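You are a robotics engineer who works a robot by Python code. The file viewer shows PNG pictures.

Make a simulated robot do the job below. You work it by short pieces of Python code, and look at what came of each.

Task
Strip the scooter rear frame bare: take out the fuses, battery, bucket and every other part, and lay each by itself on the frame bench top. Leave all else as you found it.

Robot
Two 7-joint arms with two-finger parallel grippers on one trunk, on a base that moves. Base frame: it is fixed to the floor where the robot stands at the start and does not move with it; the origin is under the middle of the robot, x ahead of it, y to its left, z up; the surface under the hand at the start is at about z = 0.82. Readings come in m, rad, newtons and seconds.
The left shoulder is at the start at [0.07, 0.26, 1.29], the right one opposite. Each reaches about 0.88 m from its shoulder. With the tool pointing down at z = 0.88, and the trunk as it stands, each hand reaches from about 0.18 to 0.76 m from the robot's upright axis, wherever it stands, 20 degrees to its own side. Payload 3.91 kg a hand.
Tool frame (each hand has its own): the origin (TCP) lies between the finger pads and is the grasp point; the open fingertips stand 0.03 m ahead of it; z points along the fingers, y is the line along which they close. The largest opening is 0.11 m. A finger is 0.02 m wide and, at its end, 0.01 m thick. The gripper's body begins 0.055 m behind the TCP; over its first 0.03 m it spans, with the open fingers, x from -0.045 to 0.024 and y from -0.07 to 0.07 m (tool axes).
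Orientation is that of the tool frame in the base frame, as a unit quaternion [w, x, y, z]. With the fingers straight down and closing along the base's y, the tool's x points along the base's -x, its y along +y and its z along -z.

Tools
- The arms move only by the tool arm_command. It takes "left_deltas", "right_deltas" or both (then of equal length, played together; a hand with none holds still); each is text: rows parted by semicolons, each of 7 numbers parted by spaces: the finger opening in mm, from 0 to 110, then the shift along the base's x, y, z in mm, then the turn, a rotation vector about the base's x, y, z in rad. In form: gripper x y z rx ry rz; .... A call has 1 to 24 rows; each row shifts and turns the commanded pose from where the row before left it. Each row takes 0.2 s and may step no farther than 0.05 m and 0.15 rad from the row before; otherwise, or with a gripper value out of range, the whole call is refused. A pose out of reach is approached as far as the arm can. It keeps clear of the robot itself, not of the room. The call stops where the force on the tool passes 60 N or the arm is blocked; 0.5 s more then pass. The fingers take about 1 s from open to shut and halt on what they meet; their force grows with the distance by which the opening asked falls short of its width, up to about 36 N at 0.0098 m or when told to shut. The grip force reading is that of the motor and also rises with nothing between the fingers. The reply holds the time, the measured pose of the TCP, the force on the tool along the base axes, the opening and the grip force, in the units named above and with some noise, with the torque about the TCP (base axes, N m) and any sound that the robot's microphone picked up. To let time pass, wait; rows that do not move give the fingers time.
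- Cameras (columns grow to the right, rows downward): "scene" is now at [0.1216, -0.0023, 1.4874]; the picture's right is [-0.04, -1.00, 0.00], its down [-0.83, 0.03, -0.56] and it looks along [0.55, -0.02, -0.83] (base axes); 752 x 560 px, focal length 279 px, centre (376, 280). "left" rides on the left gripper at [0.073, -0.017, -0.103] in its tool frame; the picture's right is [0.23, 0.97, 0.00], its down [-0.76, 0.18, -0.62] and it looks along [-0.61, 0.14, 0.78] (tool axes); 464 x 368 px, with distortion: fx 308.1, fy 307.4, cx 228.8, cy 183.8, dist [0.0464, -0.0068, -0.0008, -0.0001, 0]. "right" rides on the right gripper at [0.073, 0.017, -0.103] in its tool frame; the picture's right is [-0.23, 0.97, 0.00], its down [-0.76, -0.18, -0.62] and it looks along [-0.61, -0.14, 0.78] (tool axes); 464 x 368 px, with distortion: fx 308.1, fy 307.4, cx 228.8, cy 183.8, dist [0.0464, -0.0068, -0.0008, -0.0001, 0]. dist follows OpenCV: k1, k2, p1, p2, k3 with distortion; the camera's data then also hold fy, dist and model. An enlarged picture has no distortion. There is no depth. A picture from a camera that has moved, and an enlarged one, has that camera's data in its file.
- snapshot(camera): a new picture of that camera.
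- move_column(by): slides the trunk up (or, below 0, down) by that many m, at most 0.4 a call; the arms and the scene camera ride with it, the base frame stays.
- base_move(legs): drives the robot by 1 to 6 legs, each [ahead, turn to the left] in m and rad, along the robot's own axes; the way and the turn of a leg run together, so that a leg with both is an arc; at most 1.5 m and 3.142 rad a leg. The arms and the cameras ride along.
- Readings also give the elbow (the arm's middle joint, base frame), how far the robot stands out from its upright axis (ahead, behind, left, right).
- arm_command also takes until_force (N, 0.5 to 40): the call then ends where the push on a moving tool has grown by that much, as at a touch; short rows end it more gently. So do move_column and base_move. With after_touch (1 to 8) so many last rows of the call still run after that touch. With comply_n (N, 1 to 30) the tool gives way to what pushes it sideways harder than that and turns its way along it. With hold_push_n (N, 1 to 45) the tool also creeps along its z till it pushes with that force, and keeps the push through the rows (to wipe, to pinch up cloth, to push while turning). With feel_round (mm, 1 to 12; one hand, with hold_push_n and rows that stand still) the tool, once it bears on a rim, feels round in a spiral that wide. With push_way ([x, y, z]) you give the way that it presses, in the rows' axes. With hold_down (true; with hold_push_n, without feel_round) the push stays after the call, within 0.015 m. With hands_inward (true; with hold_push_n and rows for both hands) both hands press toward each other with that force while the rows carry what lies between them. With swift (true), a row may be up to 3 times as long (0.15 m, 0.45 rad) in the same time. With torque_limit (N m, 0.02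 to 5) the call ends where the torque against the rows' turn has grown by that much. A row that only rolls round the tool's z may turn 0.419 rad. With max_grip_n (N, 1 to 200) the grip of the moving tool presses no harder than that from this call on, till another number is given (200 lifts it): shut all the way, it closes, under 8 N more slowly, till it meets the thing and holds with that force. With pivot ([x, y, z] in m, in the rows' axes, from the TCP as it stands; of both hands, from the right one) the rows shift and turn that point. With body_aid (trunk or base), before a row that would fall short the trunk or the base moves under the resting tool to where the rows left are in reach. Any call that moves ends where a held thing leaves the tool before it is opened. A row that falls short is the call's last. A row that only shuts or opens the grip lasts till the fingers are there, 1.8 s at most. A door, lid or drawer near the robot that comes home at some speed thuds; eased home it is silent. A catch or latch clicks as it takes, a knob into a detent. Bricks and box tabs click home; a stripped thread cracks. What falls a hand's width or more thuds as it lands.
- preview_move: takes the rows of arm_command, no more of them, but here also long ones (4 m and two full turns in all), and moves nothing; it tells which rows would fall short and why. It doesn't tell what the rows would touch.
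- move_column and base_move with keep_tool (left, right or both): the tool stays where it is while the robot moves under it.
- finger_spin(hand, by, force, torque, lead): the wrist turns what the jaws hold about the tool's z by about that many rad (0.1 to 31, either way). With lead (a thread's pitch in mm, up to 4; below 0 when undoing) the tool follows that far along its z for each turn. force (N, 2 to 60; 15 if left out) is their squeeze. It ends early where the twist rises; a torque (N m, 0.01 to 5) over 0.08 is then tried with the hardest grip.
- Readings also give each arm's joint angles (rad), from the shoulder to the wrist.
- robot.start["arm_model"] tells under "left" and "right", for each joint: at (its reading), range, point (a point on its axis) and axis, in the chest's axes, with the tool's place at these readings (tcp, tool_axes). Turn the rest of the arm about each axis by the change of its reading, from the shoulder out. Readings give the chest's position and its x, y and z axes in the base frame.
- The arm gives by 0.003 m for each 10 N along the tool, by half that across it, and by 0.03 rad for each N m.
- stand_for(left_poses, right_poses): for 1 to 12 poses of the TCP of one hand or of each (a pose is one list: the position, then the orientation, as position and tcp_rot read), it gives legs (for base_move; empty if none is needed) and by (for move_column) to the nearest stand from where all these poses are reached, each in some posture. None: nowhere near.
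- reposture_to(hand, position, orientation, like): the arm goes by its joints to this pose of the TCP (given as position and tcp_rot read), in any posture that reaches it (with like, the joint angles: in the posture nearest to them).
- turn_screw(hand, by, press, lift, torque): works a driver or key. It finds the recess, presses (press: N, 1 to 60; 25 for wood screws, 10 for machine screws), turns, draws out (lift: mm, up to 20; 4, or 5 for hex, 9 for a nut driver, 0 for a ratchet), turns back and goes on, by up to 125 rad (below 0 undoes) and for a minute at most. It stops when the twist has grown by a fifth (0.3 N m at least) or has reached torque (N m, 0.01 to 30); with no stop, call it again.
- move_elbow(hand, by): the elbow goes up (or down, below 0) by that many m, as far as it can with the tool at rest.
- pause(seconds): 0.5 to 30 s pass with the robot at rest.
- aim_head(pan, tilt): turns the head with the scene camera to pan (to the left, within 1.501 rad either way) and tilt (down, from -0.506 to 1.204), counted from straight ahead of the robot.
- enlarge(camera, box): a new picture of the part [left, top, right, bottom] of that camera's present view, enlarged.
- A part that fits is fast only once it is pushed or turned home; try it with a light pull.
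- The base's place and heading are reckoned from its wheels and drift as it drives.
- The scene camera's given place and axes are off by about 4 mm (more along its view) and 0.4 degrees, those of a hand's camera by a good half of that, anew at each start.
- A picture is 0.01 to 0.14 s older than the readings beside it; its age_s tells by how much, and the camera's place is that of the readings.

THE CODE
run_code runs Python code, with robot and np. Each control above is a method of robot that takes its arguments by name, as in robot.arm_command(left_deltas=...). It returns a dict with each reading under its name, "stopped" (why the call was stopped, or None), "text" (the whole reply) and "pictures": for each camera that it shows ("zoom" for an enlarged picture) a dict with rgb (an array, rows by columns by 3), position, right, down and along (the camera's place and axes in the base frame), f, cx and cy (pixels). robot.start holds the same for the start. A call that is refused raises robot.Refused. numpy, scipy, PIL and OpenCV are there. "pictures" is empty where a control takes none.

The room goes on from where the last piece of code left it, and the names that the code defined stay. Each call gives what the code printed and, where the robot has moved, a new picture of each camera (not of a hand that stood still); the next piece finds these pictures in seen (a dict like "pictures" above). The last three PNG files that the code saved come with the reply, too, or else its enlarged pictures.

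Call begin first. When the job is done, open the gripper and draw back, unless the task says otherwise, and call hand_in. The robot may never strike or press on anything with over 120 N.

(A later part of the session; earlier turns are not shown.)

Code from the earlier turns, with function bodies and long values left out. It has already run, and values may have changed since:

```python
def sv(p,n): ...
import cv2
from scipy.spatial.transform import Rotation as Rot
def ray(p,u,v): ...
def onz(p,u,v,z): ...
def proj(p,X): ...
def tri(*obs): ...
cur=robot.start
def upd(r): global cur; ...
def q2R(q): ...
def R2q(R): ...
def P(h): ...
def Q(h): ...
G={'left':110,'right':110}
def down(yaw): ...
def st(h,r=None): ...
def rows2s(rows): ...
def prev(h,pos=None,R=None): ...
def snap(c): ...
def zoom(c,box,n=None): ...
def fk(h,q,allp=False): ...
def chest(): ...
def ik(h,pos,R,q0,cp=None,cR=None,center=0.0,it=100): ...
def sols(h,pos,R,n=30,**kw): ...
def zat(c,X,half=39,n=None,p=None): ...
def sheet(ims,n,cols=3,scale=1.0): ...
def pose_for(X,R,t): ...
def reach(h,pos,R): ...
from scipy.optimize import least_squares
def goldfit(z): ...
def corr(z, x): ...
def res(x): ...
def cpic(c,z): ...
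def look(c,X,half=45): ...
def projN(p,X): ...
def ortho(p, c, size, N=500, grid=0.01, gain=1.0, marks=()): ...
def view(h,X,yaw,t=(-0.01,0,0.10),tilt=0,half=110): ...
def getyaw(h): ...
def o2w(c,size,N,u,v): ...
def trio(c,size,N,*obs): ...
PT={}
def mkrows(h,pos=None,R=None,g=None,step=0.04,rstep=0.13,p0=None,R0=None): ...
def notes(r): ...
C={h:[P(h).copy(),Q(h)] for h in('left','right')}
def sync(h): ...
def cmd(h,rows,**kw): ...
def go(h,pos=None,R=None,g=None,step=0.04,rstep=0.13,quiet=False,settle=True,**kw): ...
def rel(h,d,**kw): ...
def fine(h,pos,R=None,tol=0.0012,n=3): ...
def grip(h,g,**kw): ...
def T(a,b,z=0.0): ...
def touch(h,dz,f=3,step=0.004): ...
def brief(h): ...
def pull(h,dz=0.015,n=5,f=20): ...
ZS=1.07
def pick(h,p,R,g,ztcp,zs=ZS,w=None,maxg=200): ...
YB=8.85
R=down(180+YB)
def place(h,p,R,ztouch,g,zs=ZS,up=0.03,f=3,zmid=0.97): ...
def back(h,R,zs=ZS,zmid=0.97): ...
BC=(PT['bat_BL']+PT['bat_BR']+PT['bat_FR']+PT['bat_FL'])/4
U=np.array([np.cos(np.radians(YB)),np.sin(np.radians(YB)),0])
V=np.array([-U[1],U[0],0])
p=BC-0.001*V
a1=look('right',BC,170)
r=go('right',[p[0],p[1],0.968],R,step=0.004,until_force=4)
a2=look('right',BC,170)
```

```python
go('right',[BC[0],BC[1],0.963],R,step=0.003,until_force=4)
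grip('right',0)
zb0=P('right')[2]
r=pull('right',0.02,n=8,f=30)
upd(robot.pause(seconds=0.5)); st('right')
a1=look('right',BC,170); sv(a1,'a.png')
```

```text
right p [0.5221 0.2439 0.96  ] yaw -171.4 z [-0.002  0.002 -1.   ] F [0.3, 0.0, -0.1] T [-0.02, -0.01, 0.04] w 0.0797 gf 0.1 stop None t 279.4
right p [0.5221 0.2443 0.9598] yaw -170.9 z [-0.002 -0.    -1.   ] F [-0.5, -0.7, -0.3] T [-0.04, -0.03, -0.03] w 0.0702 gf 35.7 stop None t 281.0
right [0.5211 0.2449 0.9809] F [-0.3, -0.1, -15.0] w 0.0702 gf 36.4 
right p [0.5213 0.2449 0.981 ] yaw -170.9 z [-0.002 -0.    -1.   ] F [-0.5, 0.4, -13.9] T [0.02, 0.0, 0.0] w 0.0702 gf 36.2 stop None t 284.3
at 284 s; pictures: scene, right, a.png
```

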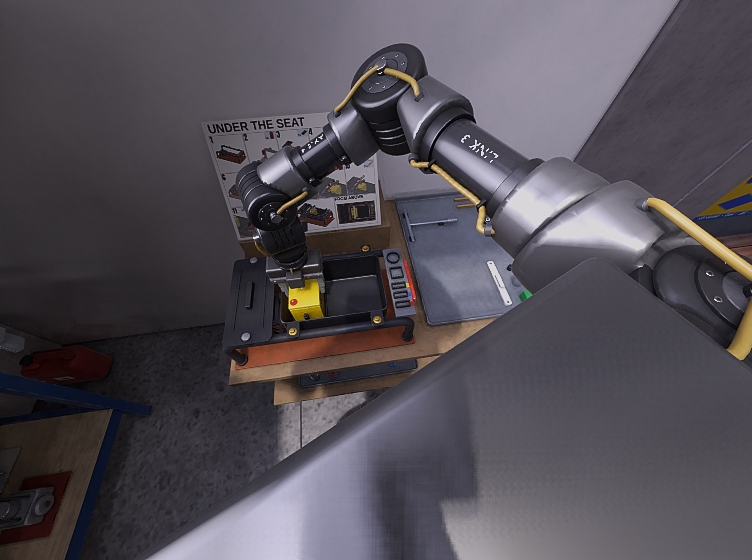

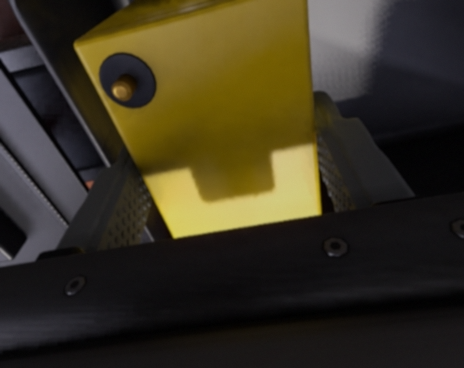

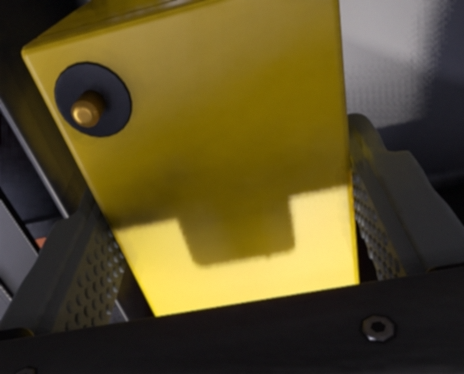

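```python
r=go('right',[BC[0],BC[1],1.06],R,step=0.005,until_force=8); assert not r['stopped']
go('right',[BC[0],BC[1],1.10],R,step=0.02)
zoom('scene',[245,215,385,345],'b.png')
print(prev('right',T(0.178,0.13,1.10),R))
```

```text
right p [0.5206 0.2439 1.0602] yaw -170.9 z [-0.002 -0.    -1.   ] F [0.1, -0.2, -14.0] T [-0.02, -0.05, -0.02] w 0.0702 gf 36.0 stop None t 288.0
right p [0.522  0.2443 1.0997] yaw -171.5 z [ 0.006  0.006 -1.   ] F [0.1, 0.7, -14.0] T [0.0, -0.01, -0.01] w 0.0702 gf 35.7 stop None t 289.1
every row is in reach
at 289 s; pictures: scene, right, b.png
```

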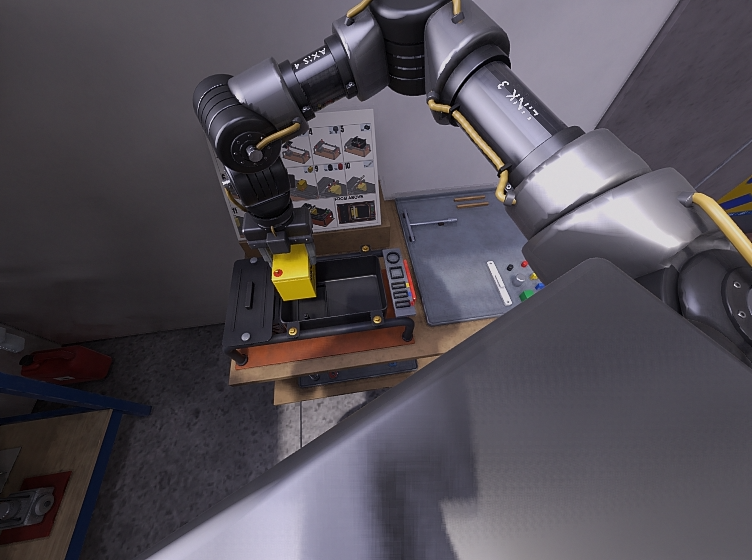

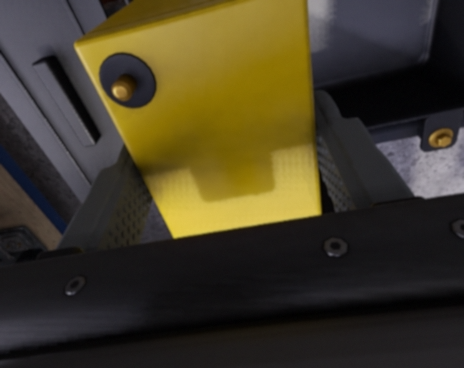

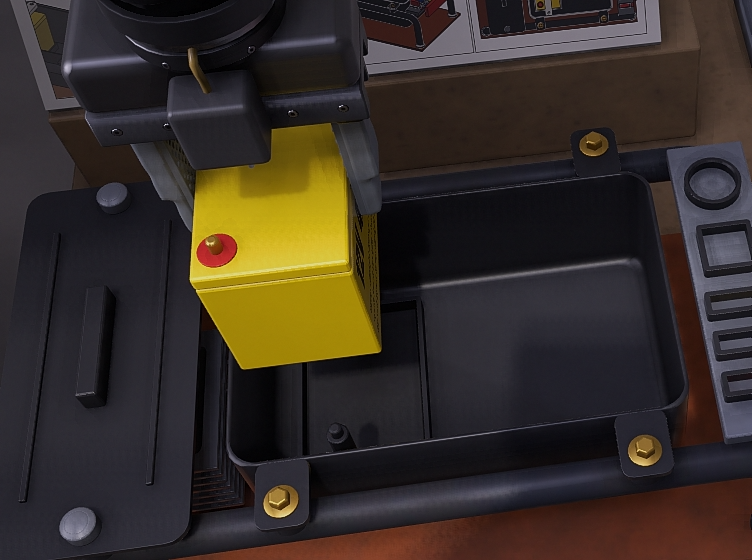

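```python
go('right',T(0.178,0.13,1.10),R,step=0.025)
go('right',T(0.178,0.172,1.0),R,step=0.02)
go('right',T(0.178,0.172,0.935),R,step=0.02)
r=touch('right',0.045,f=8,step=0.003)
upd(robot.pause(seconds=0.5)); st('right')
zoom('scene',[420,200,560,320],'b.png')
```

```text
right p [ 0.6897 -0.1699  1.0975] yaw -171.5 z [ 0.006  0.006 -1.   ] F [-0.8, 0.1, -14.1] T [0.0, -0.03, -0.03] w 0.0702 gf 35.9 stop None t 294.3
  OFF by [ 0.0032  0.0024 -0.0025]
right p [ 0.6952 -0.2121  1.0008] yaw -171.4 z [ 0.006  0.006 -1.   ] F [-0.2, -0.5, -13.8] T [-0.01, 0.0, 0.0] w 0.0702 gf 36.1 stop None t 296.2
right p [ 0.6956 -0.2125  0.9353] yaw -171.4 z [ 0.002  0.006 -1.   ] F [-0.7, -0.1, -13.4] T [-0.01, 0.03, 0.02] w 0.0702 gf 36.1 stop None t 297.4
right p [ 0.6957 -0.2136  0.9071] yaw -171.5 z [ 0.002  0.004 -1.   ] F [-0.2, 0.4, -12.4] T [-0.04, 0.0, 0.04] w 0.0702 gf 36.1 stop stopped in row 12 (right hand): the force on the tool changed by as much as was asked; the commanded pose now lies on the row's line, as far along as the tool got t 300.3
right p [ 0.6957 -0.2134  0.9071] yaw -171.4 z [ 0.002  0.004 -1.   ] F [0.7, -0.6, -12.9] T [0.0, 0.0, -0.01] w 0.0702 gf 35.8 stop None t 300.8
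at 301 s; pictures: scene, right, b.png
```

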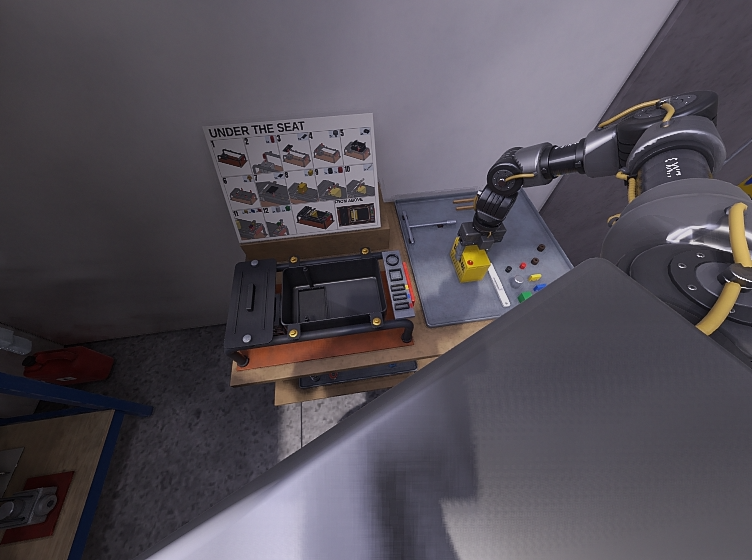

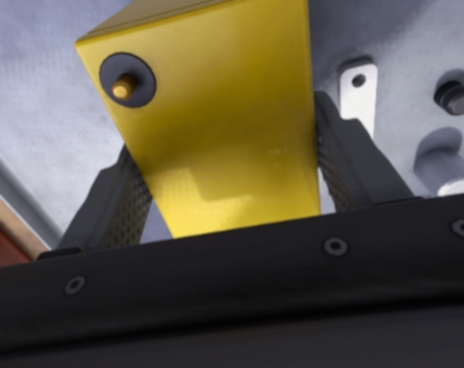

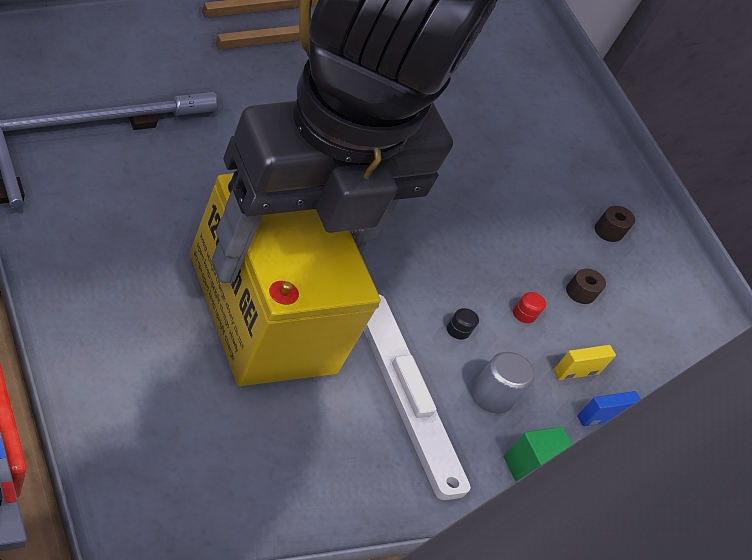

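```python
rel('right',[0,0,-0.0025])
grip('right',90); rel('right',[0,0,0.07],step=0.015)
back('right',R,zmid=0.98)
MT=np.array([0.52,0.244,0.879])
go('right',[0.52,0.19,1.07],R,g=110,quiet=True)
v1=view('right',MT,118,t=(0.0,0,0.15),half=130)
v2=view('right',MT,188.85,t=(0.01,0,0.15),half=130)
v3=view('right',MT,278,t=(0.02,0,0.15),half=130)
def gam(p,g=1.8): return (255*(np.asarray(p['rgb'] if isinstance(p,dict) else p)/255.)**(1/g)).astype(np.uint8)
sheet([gam(v) for v in (v1,v2,v3) if v],'a.png',2,1.3)
sheet([ortho(v,MT,0.16,N=600,gain=1.8) for v in (v1,v3) if v],'b.png',2)
```

```text
right p [ 0.697  -0.2126  0.9085] yaw -171.3 z [-0.     0.002 -1.   ] F [1.5, 0.4, -5.5] T [-0.21, 0.12, 0.07] w 0.0702 gf 36.1 stop None t 301.5
  OFF by [0.0013 0.001  0.0039]
right p [ 0.6956 -0.2123  0.906 ] yaw -171.3 z [-0.     0.002 -1.   ] F [0.8, -0.4, 0.1] T [0.0, -0.02, 0.0] w 0.0901 gf 0.1 stop None t 303.9
right p [ 0.696  -0.2122  0.9731] yaw -171.3 z [-0.     0.002 -1.   ] F [-0.8, -0.6, 0.5] T [0.0, 0.01, 0.01] w 0.0901 gf 0.1 stop None t 305.4
at 321 s; pictures: scene, right, a.png, b.png
```

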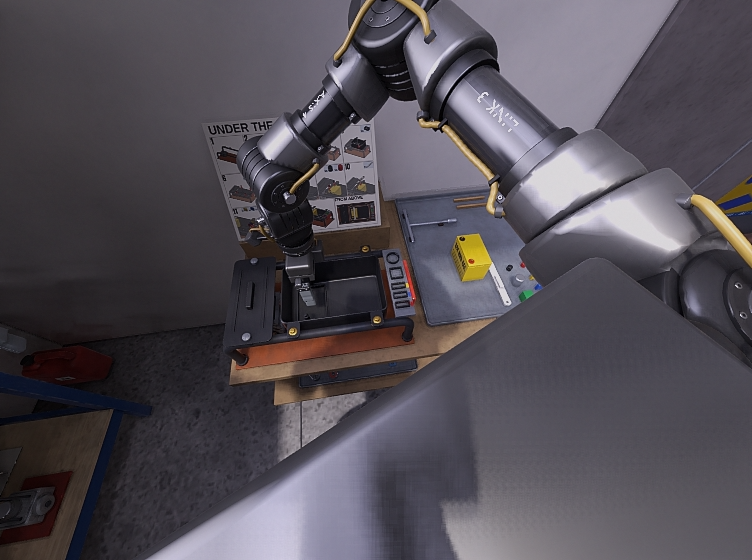

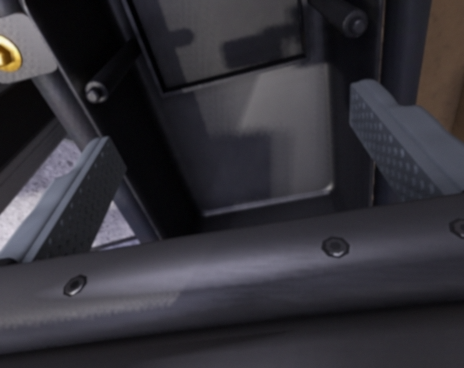

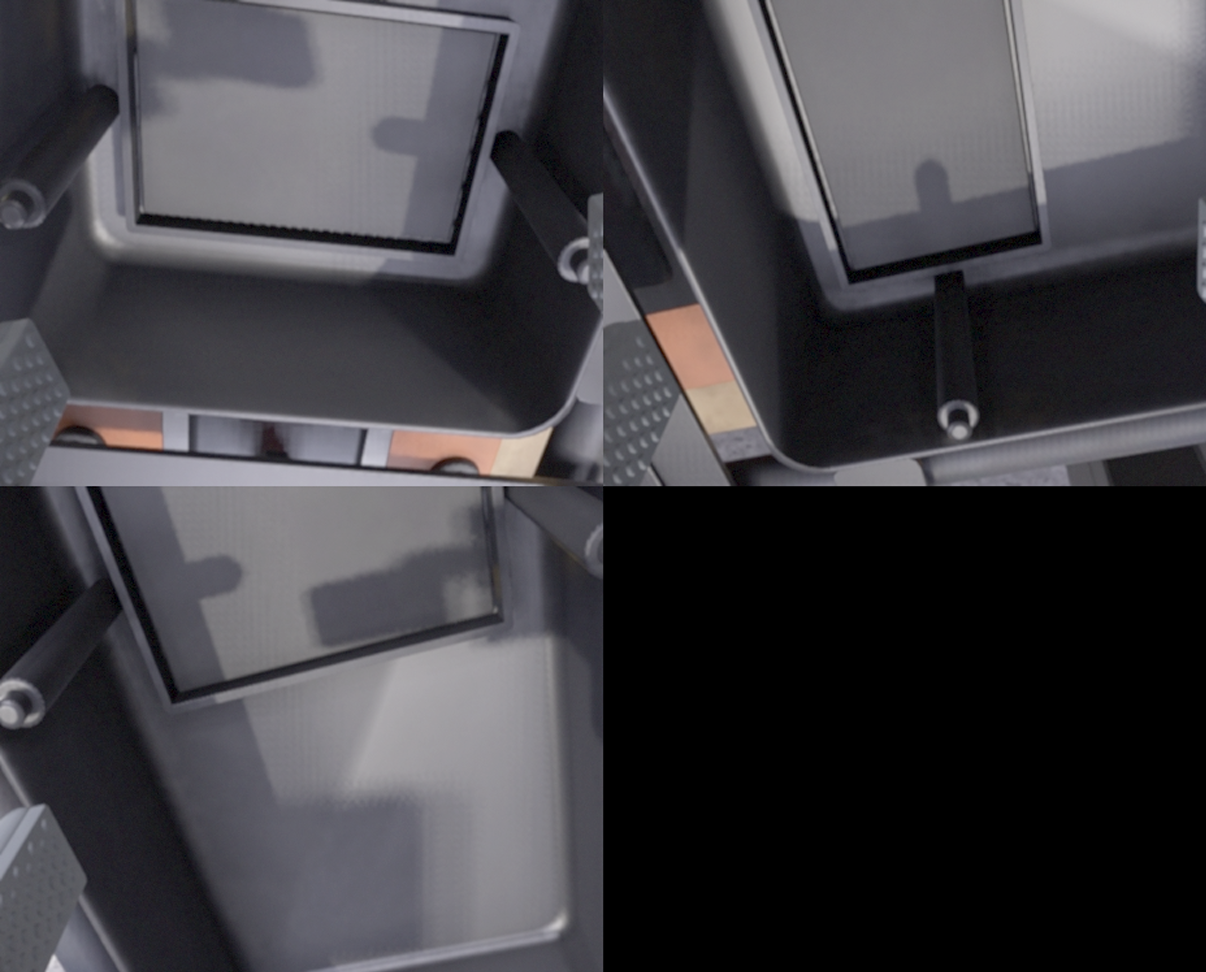

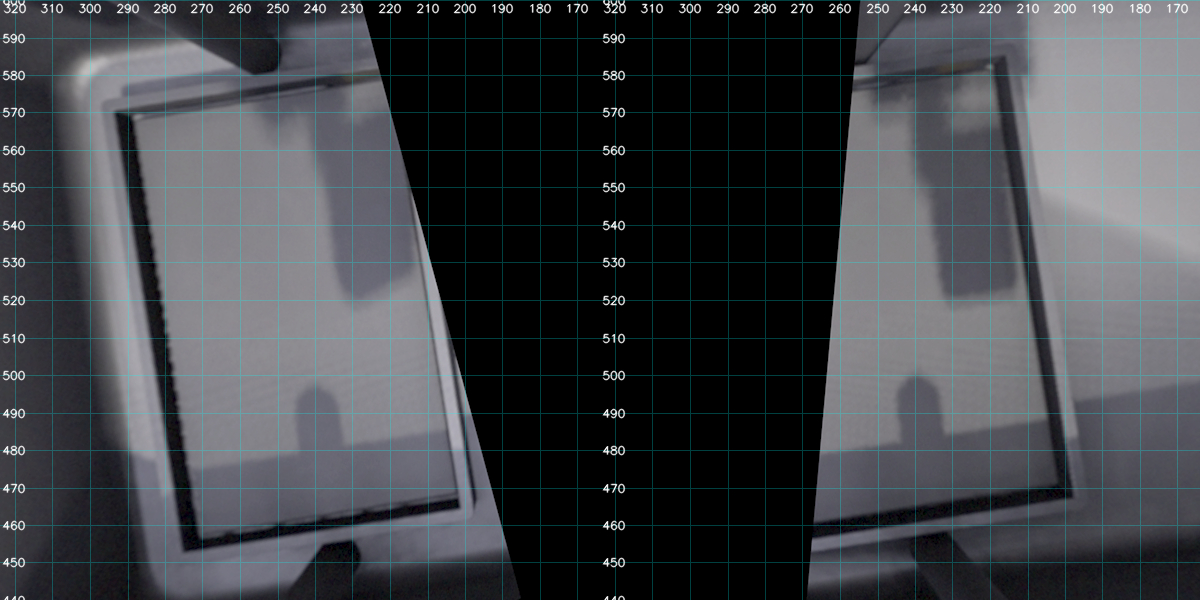

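```python
def up(im,s=2): return cv2.resize(im,None,fx=s,fy=s,interpolation=cv2.INTER_CUBIC)
c1=look('right',[0.470,0.202,0.88],39); c2=look('right',[0.582,0.219,0.88],39)
go('right',[0.50,0.12,1.08],down(188.85),quiet=True)
v=view('right',[0.52,0.26,0.88],98.85,t=(0.01,0,0.15),half=130)
c3=look('right',[0.458,0.272,0.88],39); c4=look('right',[0.570,0.288,0.88],39)
sheet([gam(c) for c in (c1,c2,c3,c4)],'a.png',2,1.3)
go('right',[0.55,0.0,1.08],down(188.85),quiet=True)
z=zoom('scene',[252,168,300,204]); z2=zoom('scene',[335,128,383,164])
sheet([gam(z,1.4),gam(z2,1.4)],'b.png',2)
```

```text
at 331 s; pictures: scene, right, a.png, b.png
```

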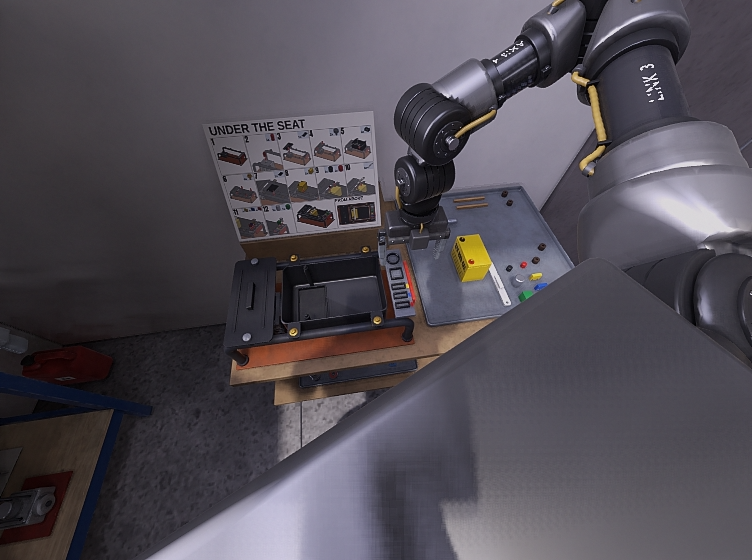

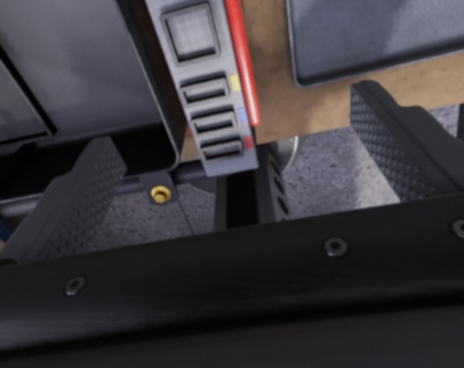

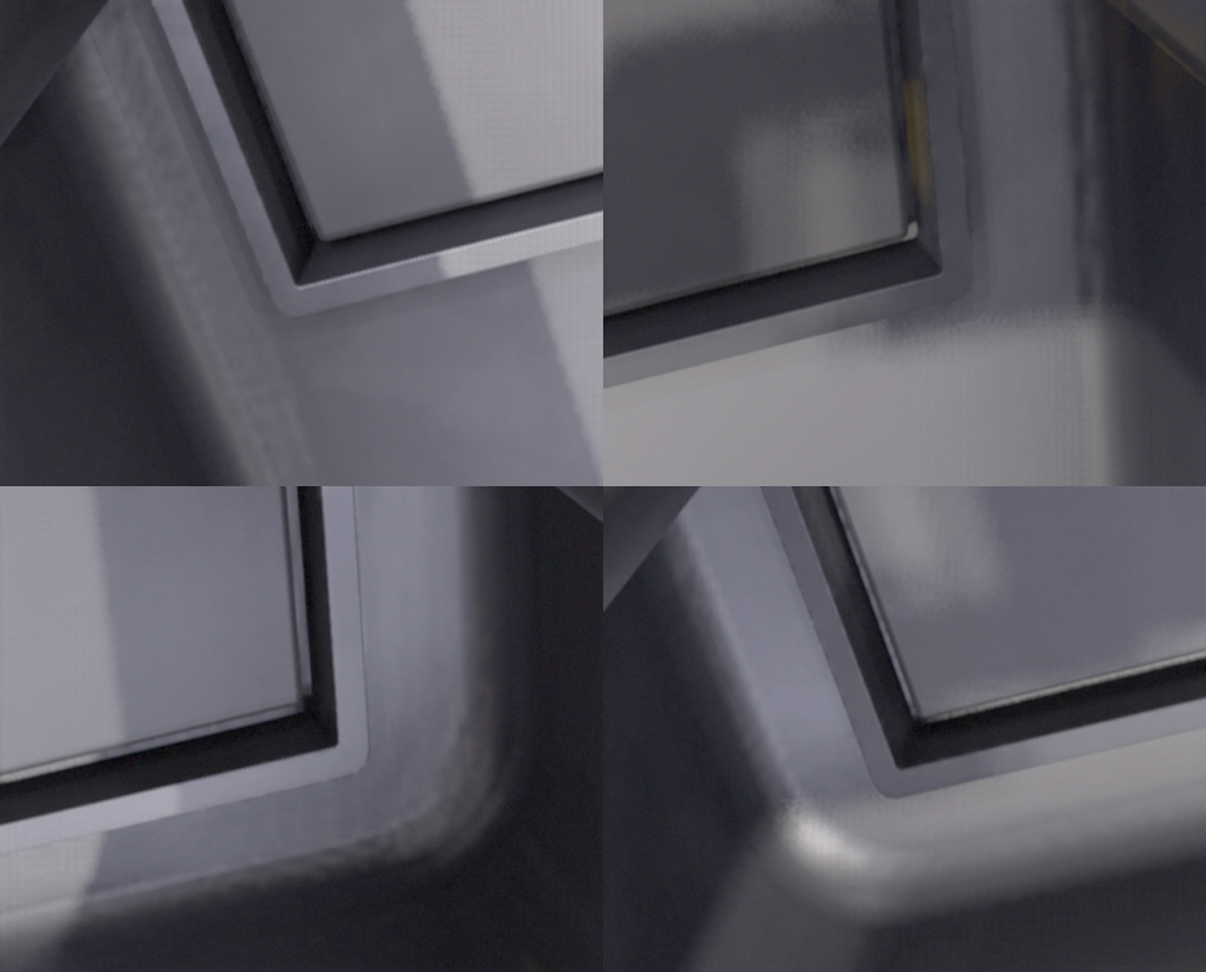

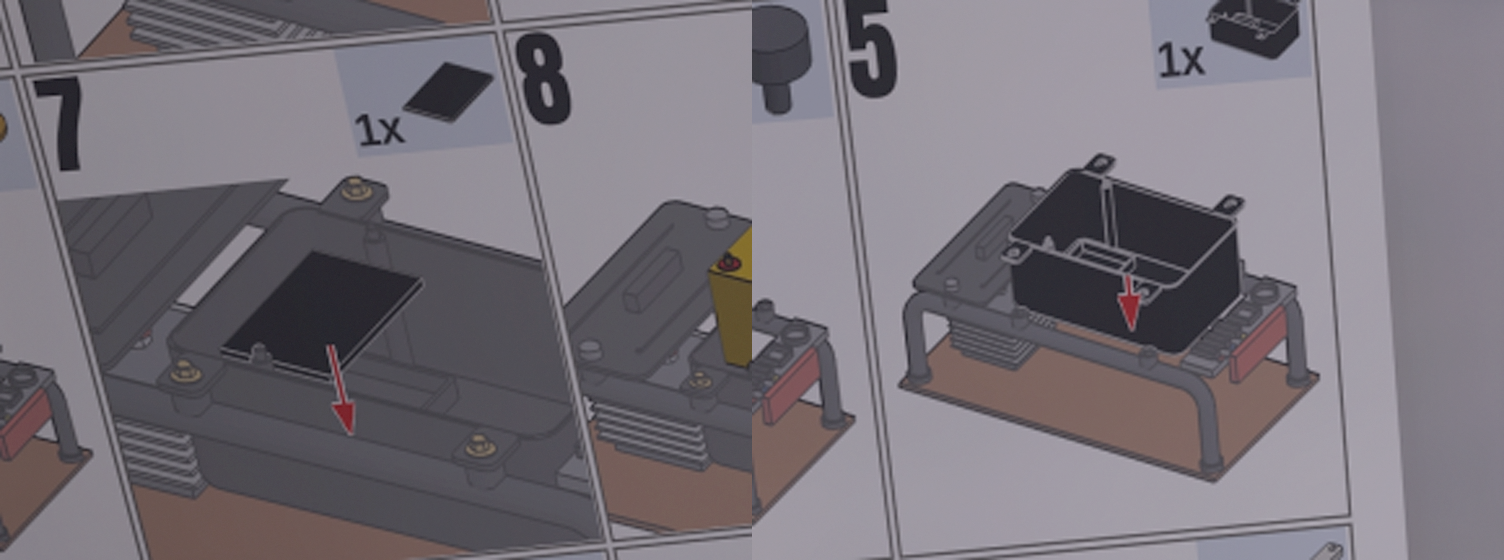

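```python
def boltfit(z,zw=0.9658):
    e,c=goldfit(z); pts=np.array([onz(z,u,v,zw) for u,v in c[::4]])[:,:2]
    s_=least_squares(lambda x:np.linalg.norm(pts-x[:2],axis=1)-x[2],np.r_[pts.mean(0),0.009],loss='soft_l1',f_scale=0.0003)
    return s_.x
b0=np.array([0.4427,0.070,0.9658])
v1=view('right',b0,128.85,t=(0.03,0,0.085),half=45); f1=boltfit(v1)
v2=view('right',b0,248.85,t=(0.03,0,0.085),half=45); f2=boltfit(v2)
print(f1,f2)
c=np.r_[(f1[:2]+f2[:2])/2,0.973]
sheet([ortho(v,c,0.03,N=500,grid=0.005,marks=[c]) for v in (v1,v2)],'a.png',2)
print(cur['right_joint angles'])
```

```text
[0.4421 0.0697 0.0089] [0.4415 0.069  0.009 ]
[2.044, 0.15, -2.548, 2.51, -0.621, -0.298, -0.26]
at 339 s; pictures: scene, right, a.png
```

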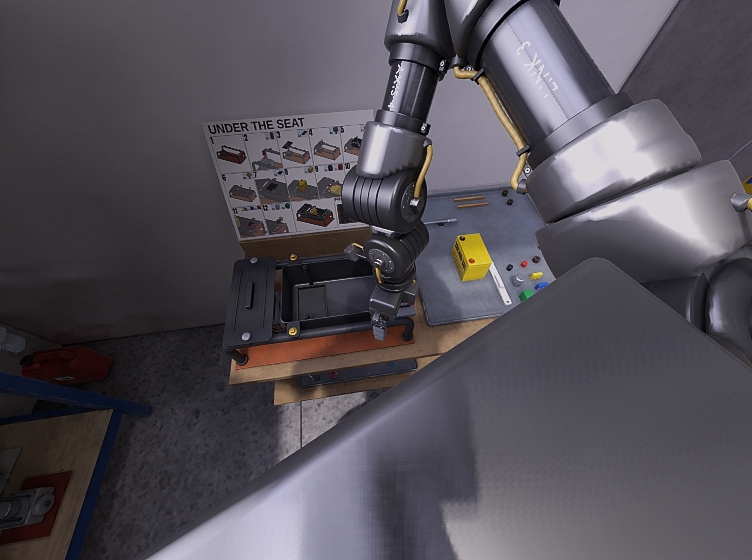

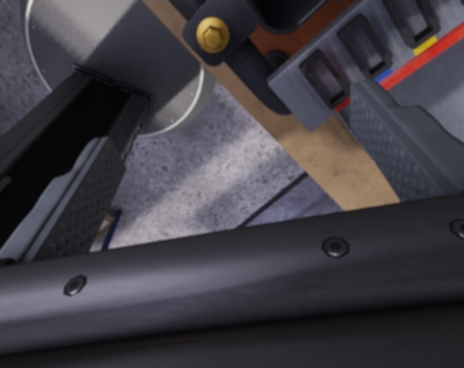

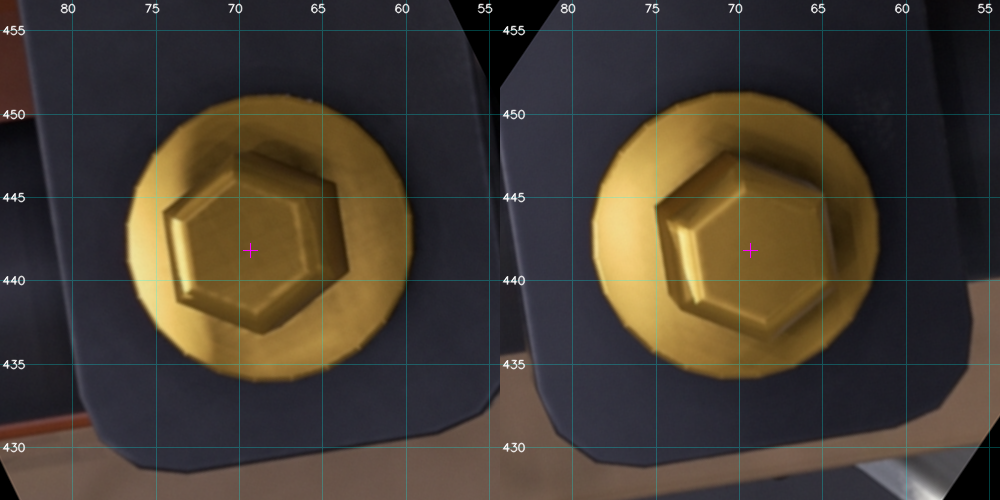

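```python
BO={'FR':np.array([0.4418,0.0693,0.9658])}
p=BO['FR']; R=down(180+YB)
go('right',[p[0],p[1],1.03],R,g=15,quiet=True)
go('right',[p[0],p[1],1.008],R,quiet=True); fine('right',[p[0],p[1],1.008],R,tol=0.0008,n=5); st('right')
a1=look('right',p,50)
r=touch('right',0.018,f=3,step=0.002)
a2=look('right',p,50)
sheet([a1,a2],'a.png',2); print(cur['right_joint angles'])
```

```text
right p [0.442  0.0692 1.0077] yaw -171.4 z [-0.     0.002 -1.   ] F [-0.2, -0.5, -0.2] T [0.0, 0.0, 0.01] w 0.0147 gf 0.0 stop None t 346.0
right p [0.4427 0.0687 0.995 ] yaw -171.2 z [-0.002 -0.    -1.   ] F [-0.1, -0.2, 0.7] T [0.0, 0.04, 0.01] w 0.0147 gf 0.1 stop stopped in row 8 (right hand): the force on the tool changed by as much as was asked; the commanded pose now lies on the row's line, as far along as the tool got t 348.1
[1.707, 0.314, -2.22, 2.353, -1.026, -0.312, 0.742]
at 348 s; pictures: scene, right, a.png
```

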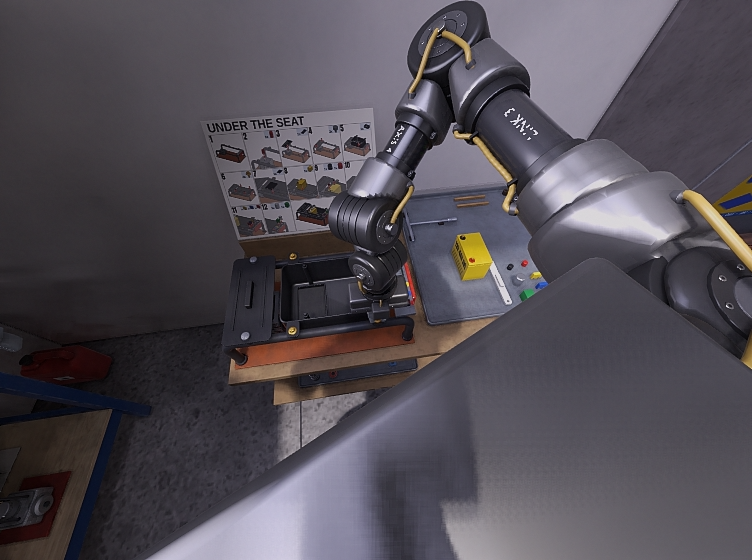

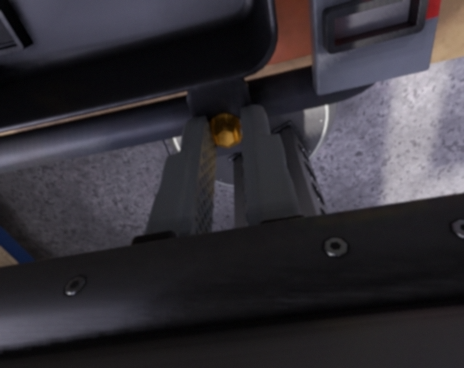

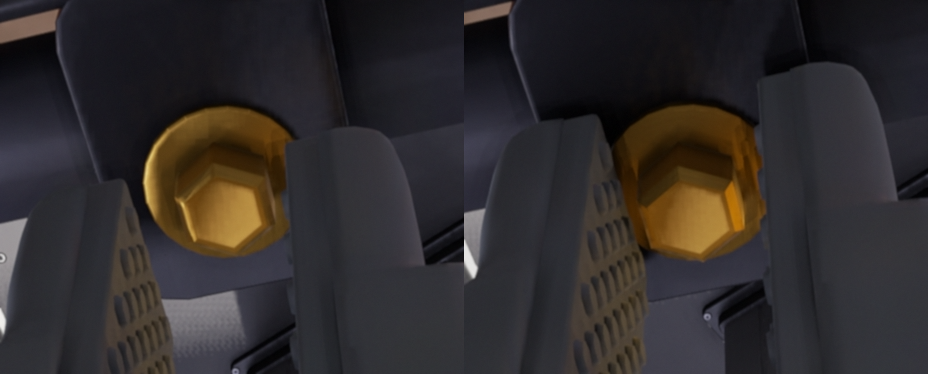

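```python
go('right',[p[0],p[1],0.9958],R)
grip('right',0)
for i in range(5):
    r=cmd('right',[[0,0,0,0,0,0,0.1],[0,0,0,0,0,0,0],[0,0,0,0,0,0,0]]); st('right'); print(notes(r))
    if abs(r['right_ft_torque'][2])>1.0: break
a1=look('right',p,50)
grip('right',18)
rel('right',[0,0,0.03])
a2=look('right',p,45)
sheet([a1,ortho(a2,[p[0],p[1],0.974],0.03,N=374,grid=0.005)],'a.png',2)
```

```text
right p [0.4428 0.0683 0.9963] yaw -171.2 z [-0.002 -0.    -1.   ] F [0.1, 0.0, 0.9] T [0.01, -0.01, -0.01] w 0.0147 gf 0.0 stop None t 348.7
right p [0.4425 0.0695 0.9963] yaw -171.2 z [-0.002 -0.    -1.   ] F [0.5, 0.4, -0.3] T [0.05, -0.02, 0.0] w 0.0097 gf 35.9 stop None t 349.8
right p [0.4425 0.0694 0.9964] yaw -165.8 z [-0.     0.004 -1.   ] F [-0.7, 2.2, -0.5] T [0.05, 0.01, 0.03] w 0.0097 gf 36.4 stop None t 350.5
[]
right p [0.4419 0.0698 0.9963] yaw -160.0 z [ 0.004 -0.001 -1.   ] F [1.4, 2.6, 0.6] T [0.1, -0.04, 0.01] w 0.0097 gf 36.1 stop None t 351.2
[]
right p [0.4418 0.0696 0.9957] yaw -154.0 z [ 0.01   0.002 -1.   ] F [2.0, 1.9, 0.4] T [0.08, -0.04, -0.01] w 0.0097 gf 36.0 stop None t 351.9
[]
right p [0.4418 0.0697 0.9957] yaw -148.3 z [ 0.008  0.    -1.   ] F [2.2, 4.3, 1.1] T [0.16, -0.05, 0.05] w 0.0097 gf 35.9 stop None t 352.7
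[]
right p [0.4418 0.07   0.9957] yaw -142.5 z [ 0.007 -0.002 -1.   ] F [2.6, 2.4, 1.2] T [0.05, -0.04, 0.01] w 0.0097 gf 36.1 stop None t 353.3
[]
right p [0.4418 0.0698 0.9961] yaw -142.5 z [ 0.007 -0.002 -1.   ] F [-0.2, 1.7, -0.4] T [-0.02, 0.01, 0.0] w 0.0179 gf 0.0 stop None t 354.6
right p [0.4429 0.0691 1.0259] yaw -142.5 z [ 0.007 -0.002 -1.   ] F [-0.4, 0.3, -0.7] T [-0.03, -0.01, -0.05] w 0.0179 gf 0.0 stop None t 355.5
at 356 s; pictures: scene, right, a.png
```

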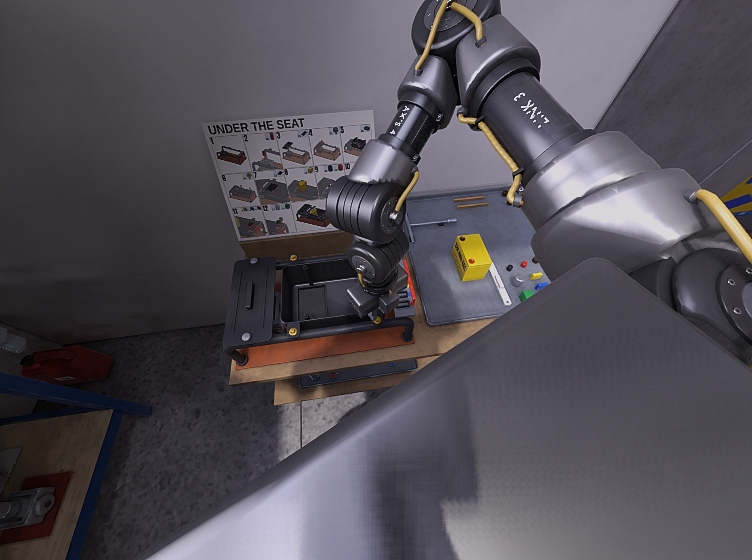

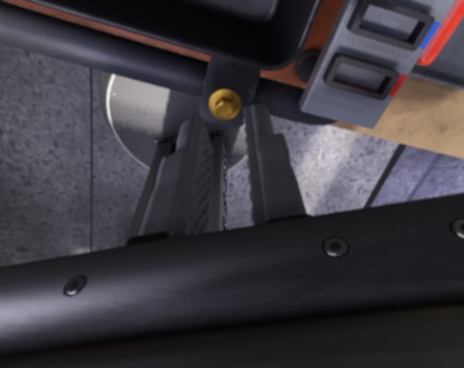

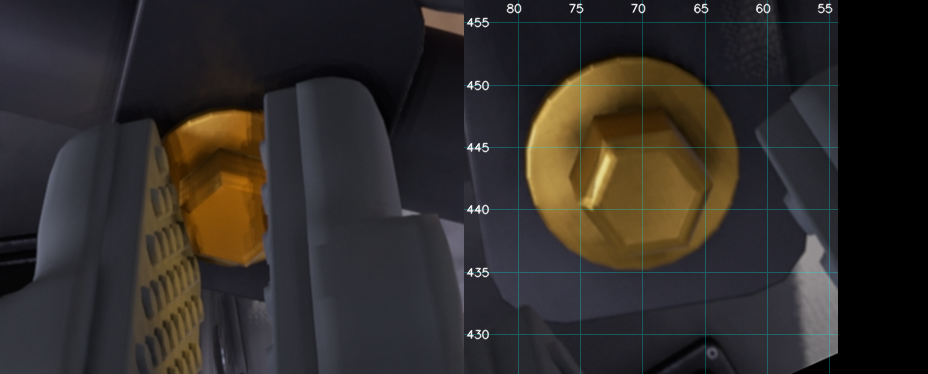

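```python
R2=down(217.5)
go('right',[0.4421,0.0696,1.008],R2,quiet=True); fine('right',[0.4421,0.0696,1.008],R2,tol=0.0008,n=5)
go('right',[0.4421,0.0696,0.9958],R2,step=0.003,until_force=4)
def spin(h,by,lead=-1.0,force=15):
    r=upd(robot.finger_spin(hand=h,by=by,force=force,lead=lead)); sync(h); G[h]=round(r[h+'_width']*1000) if r[h+'_grasp_force']<3 else 0
    st(h); print(notes(r)); return r
r=spin('right',-12.57)
sv(look('right',p,50),'a.png')
zoom('scene',[350,290,410,340],'b.png')
```

```text
right p [0.4429 0.071  0.9954] yaw -142.4 z [ 0.002  0.001 -1.   ] F [0.6, 0.5, -0.4] T [0.01, -0.01, -0.03] w 0.0179 gf 0.1 stop None t 362.1
right p [0.4415 0.0699 1.0018] yaw 17.9 z [ 0.002  0.002 -1.   ] F [0.2, 0.3, -0.3] T [0.05, 0.05, 0.01] w 0.0098 gf 15.7 stop it has come off its thread and is still held t 370.3
['fingers rolled: -2.793', 'strokes: 2', 'stopped: it has come off its thread and is still held']
at 370 s; pictures: scene, right, a.png, b.png
```

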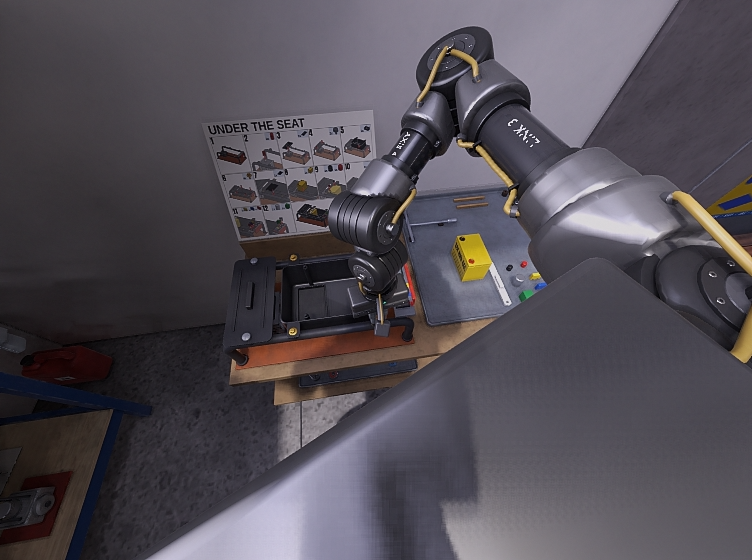

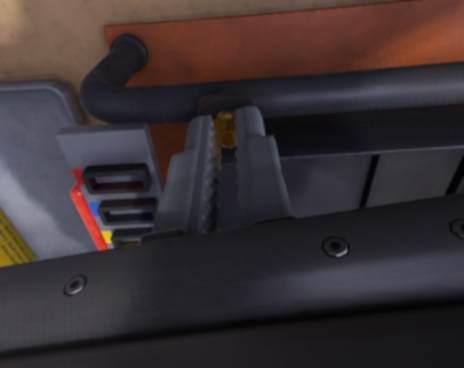

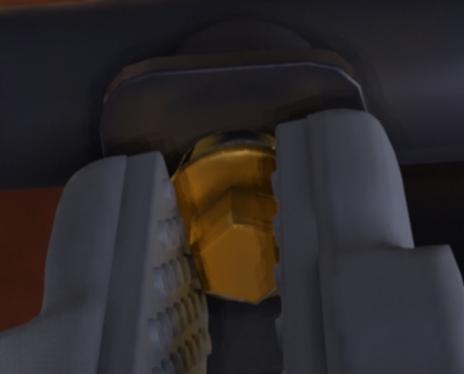

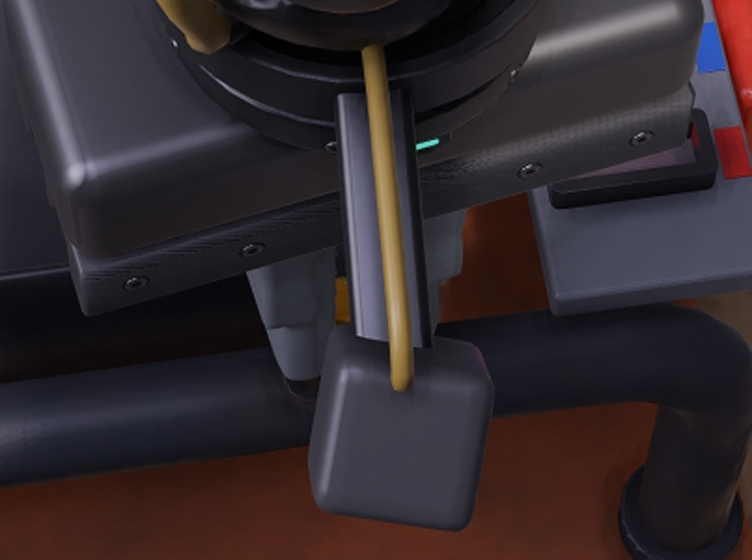

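```python
G['right']=0
r=pull('right',0.02,n=10,f=5)
if not r['stopped']:
    rel('right',[0,0,0.02]); go('right',R=down(280))
sv(look('right',P('right')+[0,0,-0.03],70),'a.png')
zoom('scene',[340,270,420,340],'b.png')
```

```text
right [0.4416 0.0707 1.0224] F [0.7, 0.1, -0.5] w 0.0098 gf 34.8 
right p [0.4396 0.0701 1.0426] yaw 17.9 z [ 0.001  0.004 -1.   ] F [0.0, 0.0, -1.0] T [0.01, 0.02, 0.06] w 0.0098 gf 34.6 stop None t 373.7
right p [0.4399 0.0696 1.0431] yaw -80.0 z [-0.001 -0.004 -1.   ] F [0.5, -1.1, 0.3] T [0.0, -0.04, -0.01] w 0.0098 gf 34.7 stop None t 376.9
at 377 s; pictures: scene, right, a.png, b.png
```

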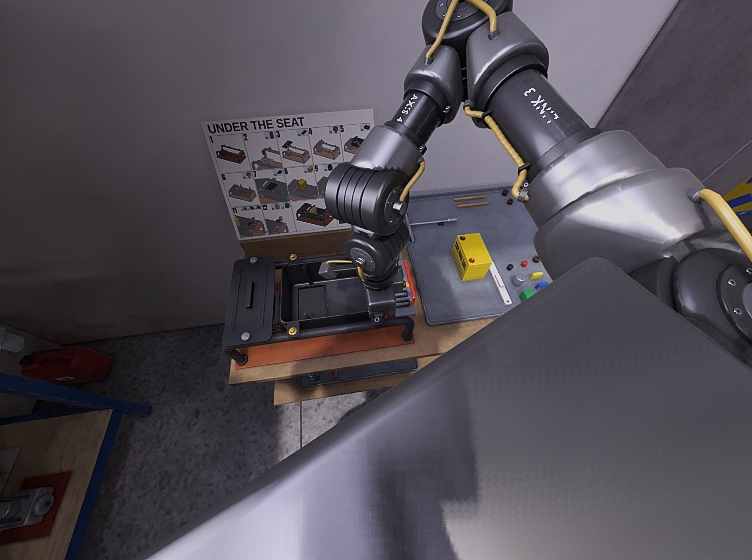

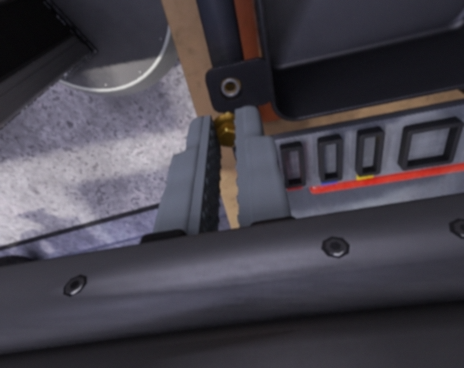

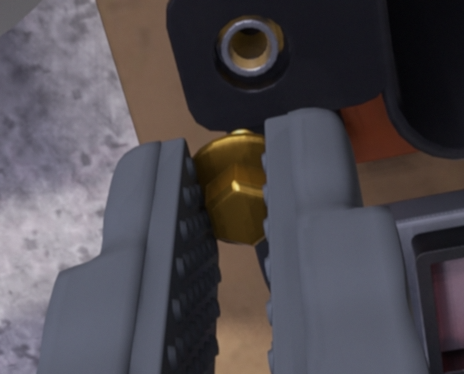

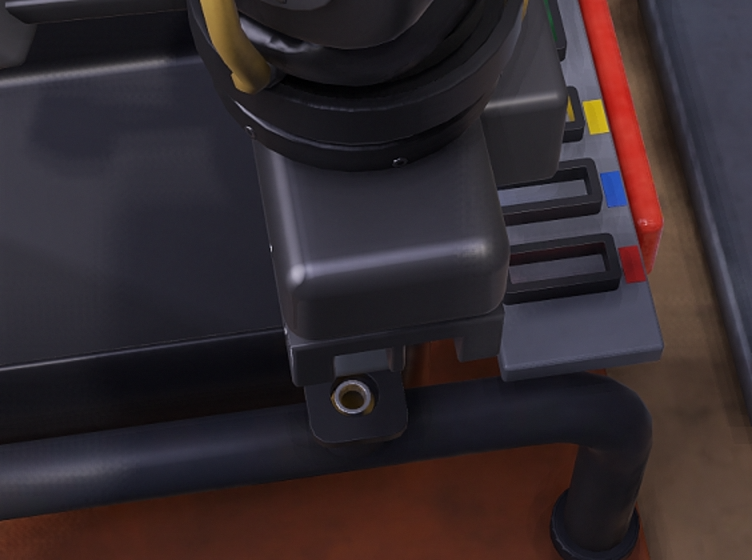

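```python
R=down(180+YB)
def tl(yaw,t): return down(yaw)*Rot.from_euler('y',t,degrees=True)
def lay(h,ab,L,Rt,g,zf=0.827):
    # L: tip of the part ahead of the TCP
    tip=T(*ab,zf+0.002); pos=tip-Rt.apply([0,0,L])
    c=C[h][0]
    if c[1]>-0.08:
        go(h,[max(c[0],0.48),c[1],ZS],R,quiet=True,settle=False)
        go(h,T(0.12,0.09,ZS),R,quiet=True,settle=False)
    go(h,[pos[0],pos[1],1.0],Rt,quiet=True)
    assert np.linalg.norm((P(h)-pos)[:2])<0.008
    go(h,pos+[0,0,0.012],Rt,quiet=True); brief(h)
    r=touch(h,0.024,f=2.5,step=0.002)
    if not r['stopped']: raise RuntimeError('no touch')
    a=look(h,tip,90)
    grip(h,g); rel(h,[0,0,0.04],step=0.01,quiet=True)
    upd(robot.pause(seconds=1.0))
    return a,look(h,tip,150)
Rt=tl(180+YB,35)
go('right',[0.48,0.07,1.07],R,quiet=True)
a1,a2=lay('right',(0.165,0.462),0.044,Rt,30)
sheet([a1,a2],'a.png',2)
```

```text
right [ 0.7019 -0.5068  0.8777] F [0.2, 1.2, 0.3] w 0.0098 gf 34.8 
right p [ 0.6995 -0.5076  0.8636] yaw -170.9 z [ 0.572  0.087 -0.815] F [-0.6, -0.9, 0.2] T [-0.02, 0.0, -0.02] w 0.0098 gf 34.5 stop stopped in row 8 (right hand): the force on the tool changed by as much as was asked; the commanded pose now lies on the row's line, as far along as the tool got t 389.2
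right p [ 0.6989 -0.5081  0.8626] yaw -171.0 z [ 0.571  0.087 -0.817] F [0.2, 0.7, 0.8] T [-0.04, -0.02, 0.02] w 0.0295 gf 0.0 stop None t 390.2
at 393 s; pictures: scene, right, a.png
```

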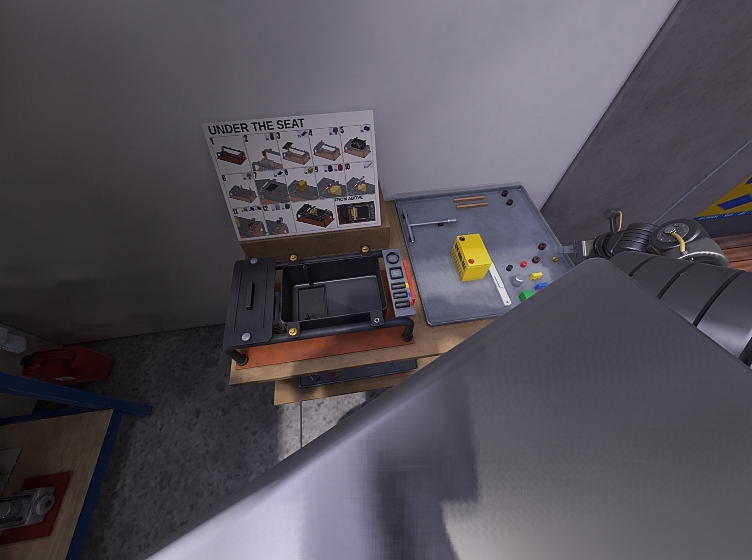

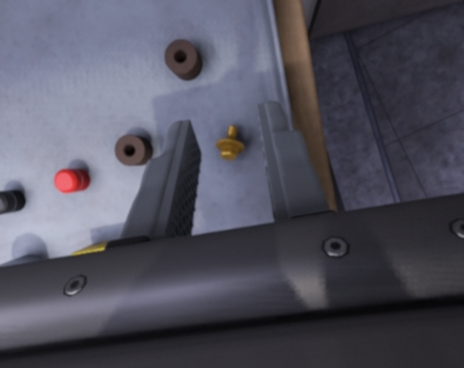

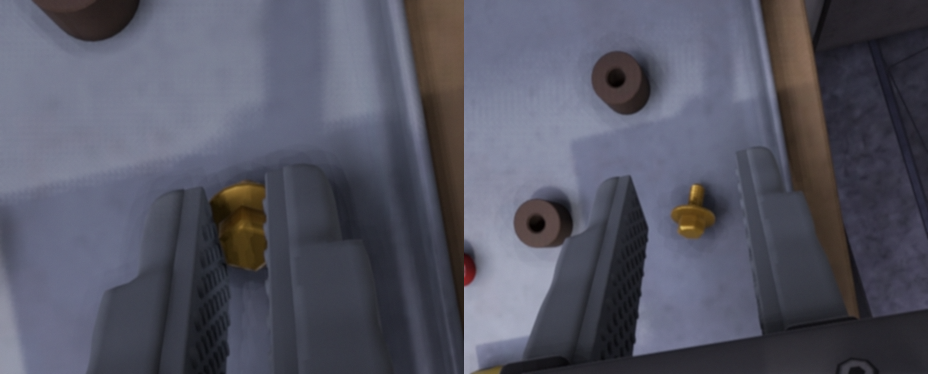

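```python
back('right',R,zmid=0.98)
BO['BR']=BO['FR']+0.208*U; BO['FL']=np.array([0.4132,0.2571,0.9658]); BO['BL']=np.array([0.618,0.2896,0.9658])
ims=[]
for n in ['FL','BL','BR']:
    fs=[]
    for yaw in (128.85,248.85):
        v=view('right',BO[n],yaw,t=(0.02,0,0.085),half=45)
        if v is None: continue
        fs.append(boltfit(v))
    print(n,fs); BO[n][:2]=np.mean(fs,0)[:2]
    ims.append(ortho(v,[*BO[n][:2],0.9745],0.03,N=400,grid=0.005,marks=[BO[n]]))
sheet(ims,'a.png',3)
```

```text
FL [array([0.4126, 0.2564, 0.0089]), array([0.4133, 0.2577, 0.0089])]
BL [array([0.6169, 0.2892, 0.0089]), array([0.6173, 0.2888, 0.009 ])]
BR [array([0.6486, 0.1033, 0.0089]), array([0.6466, 0.1015, 0.009 ])]
at 424 s; pictures: scene, right, a.png
```

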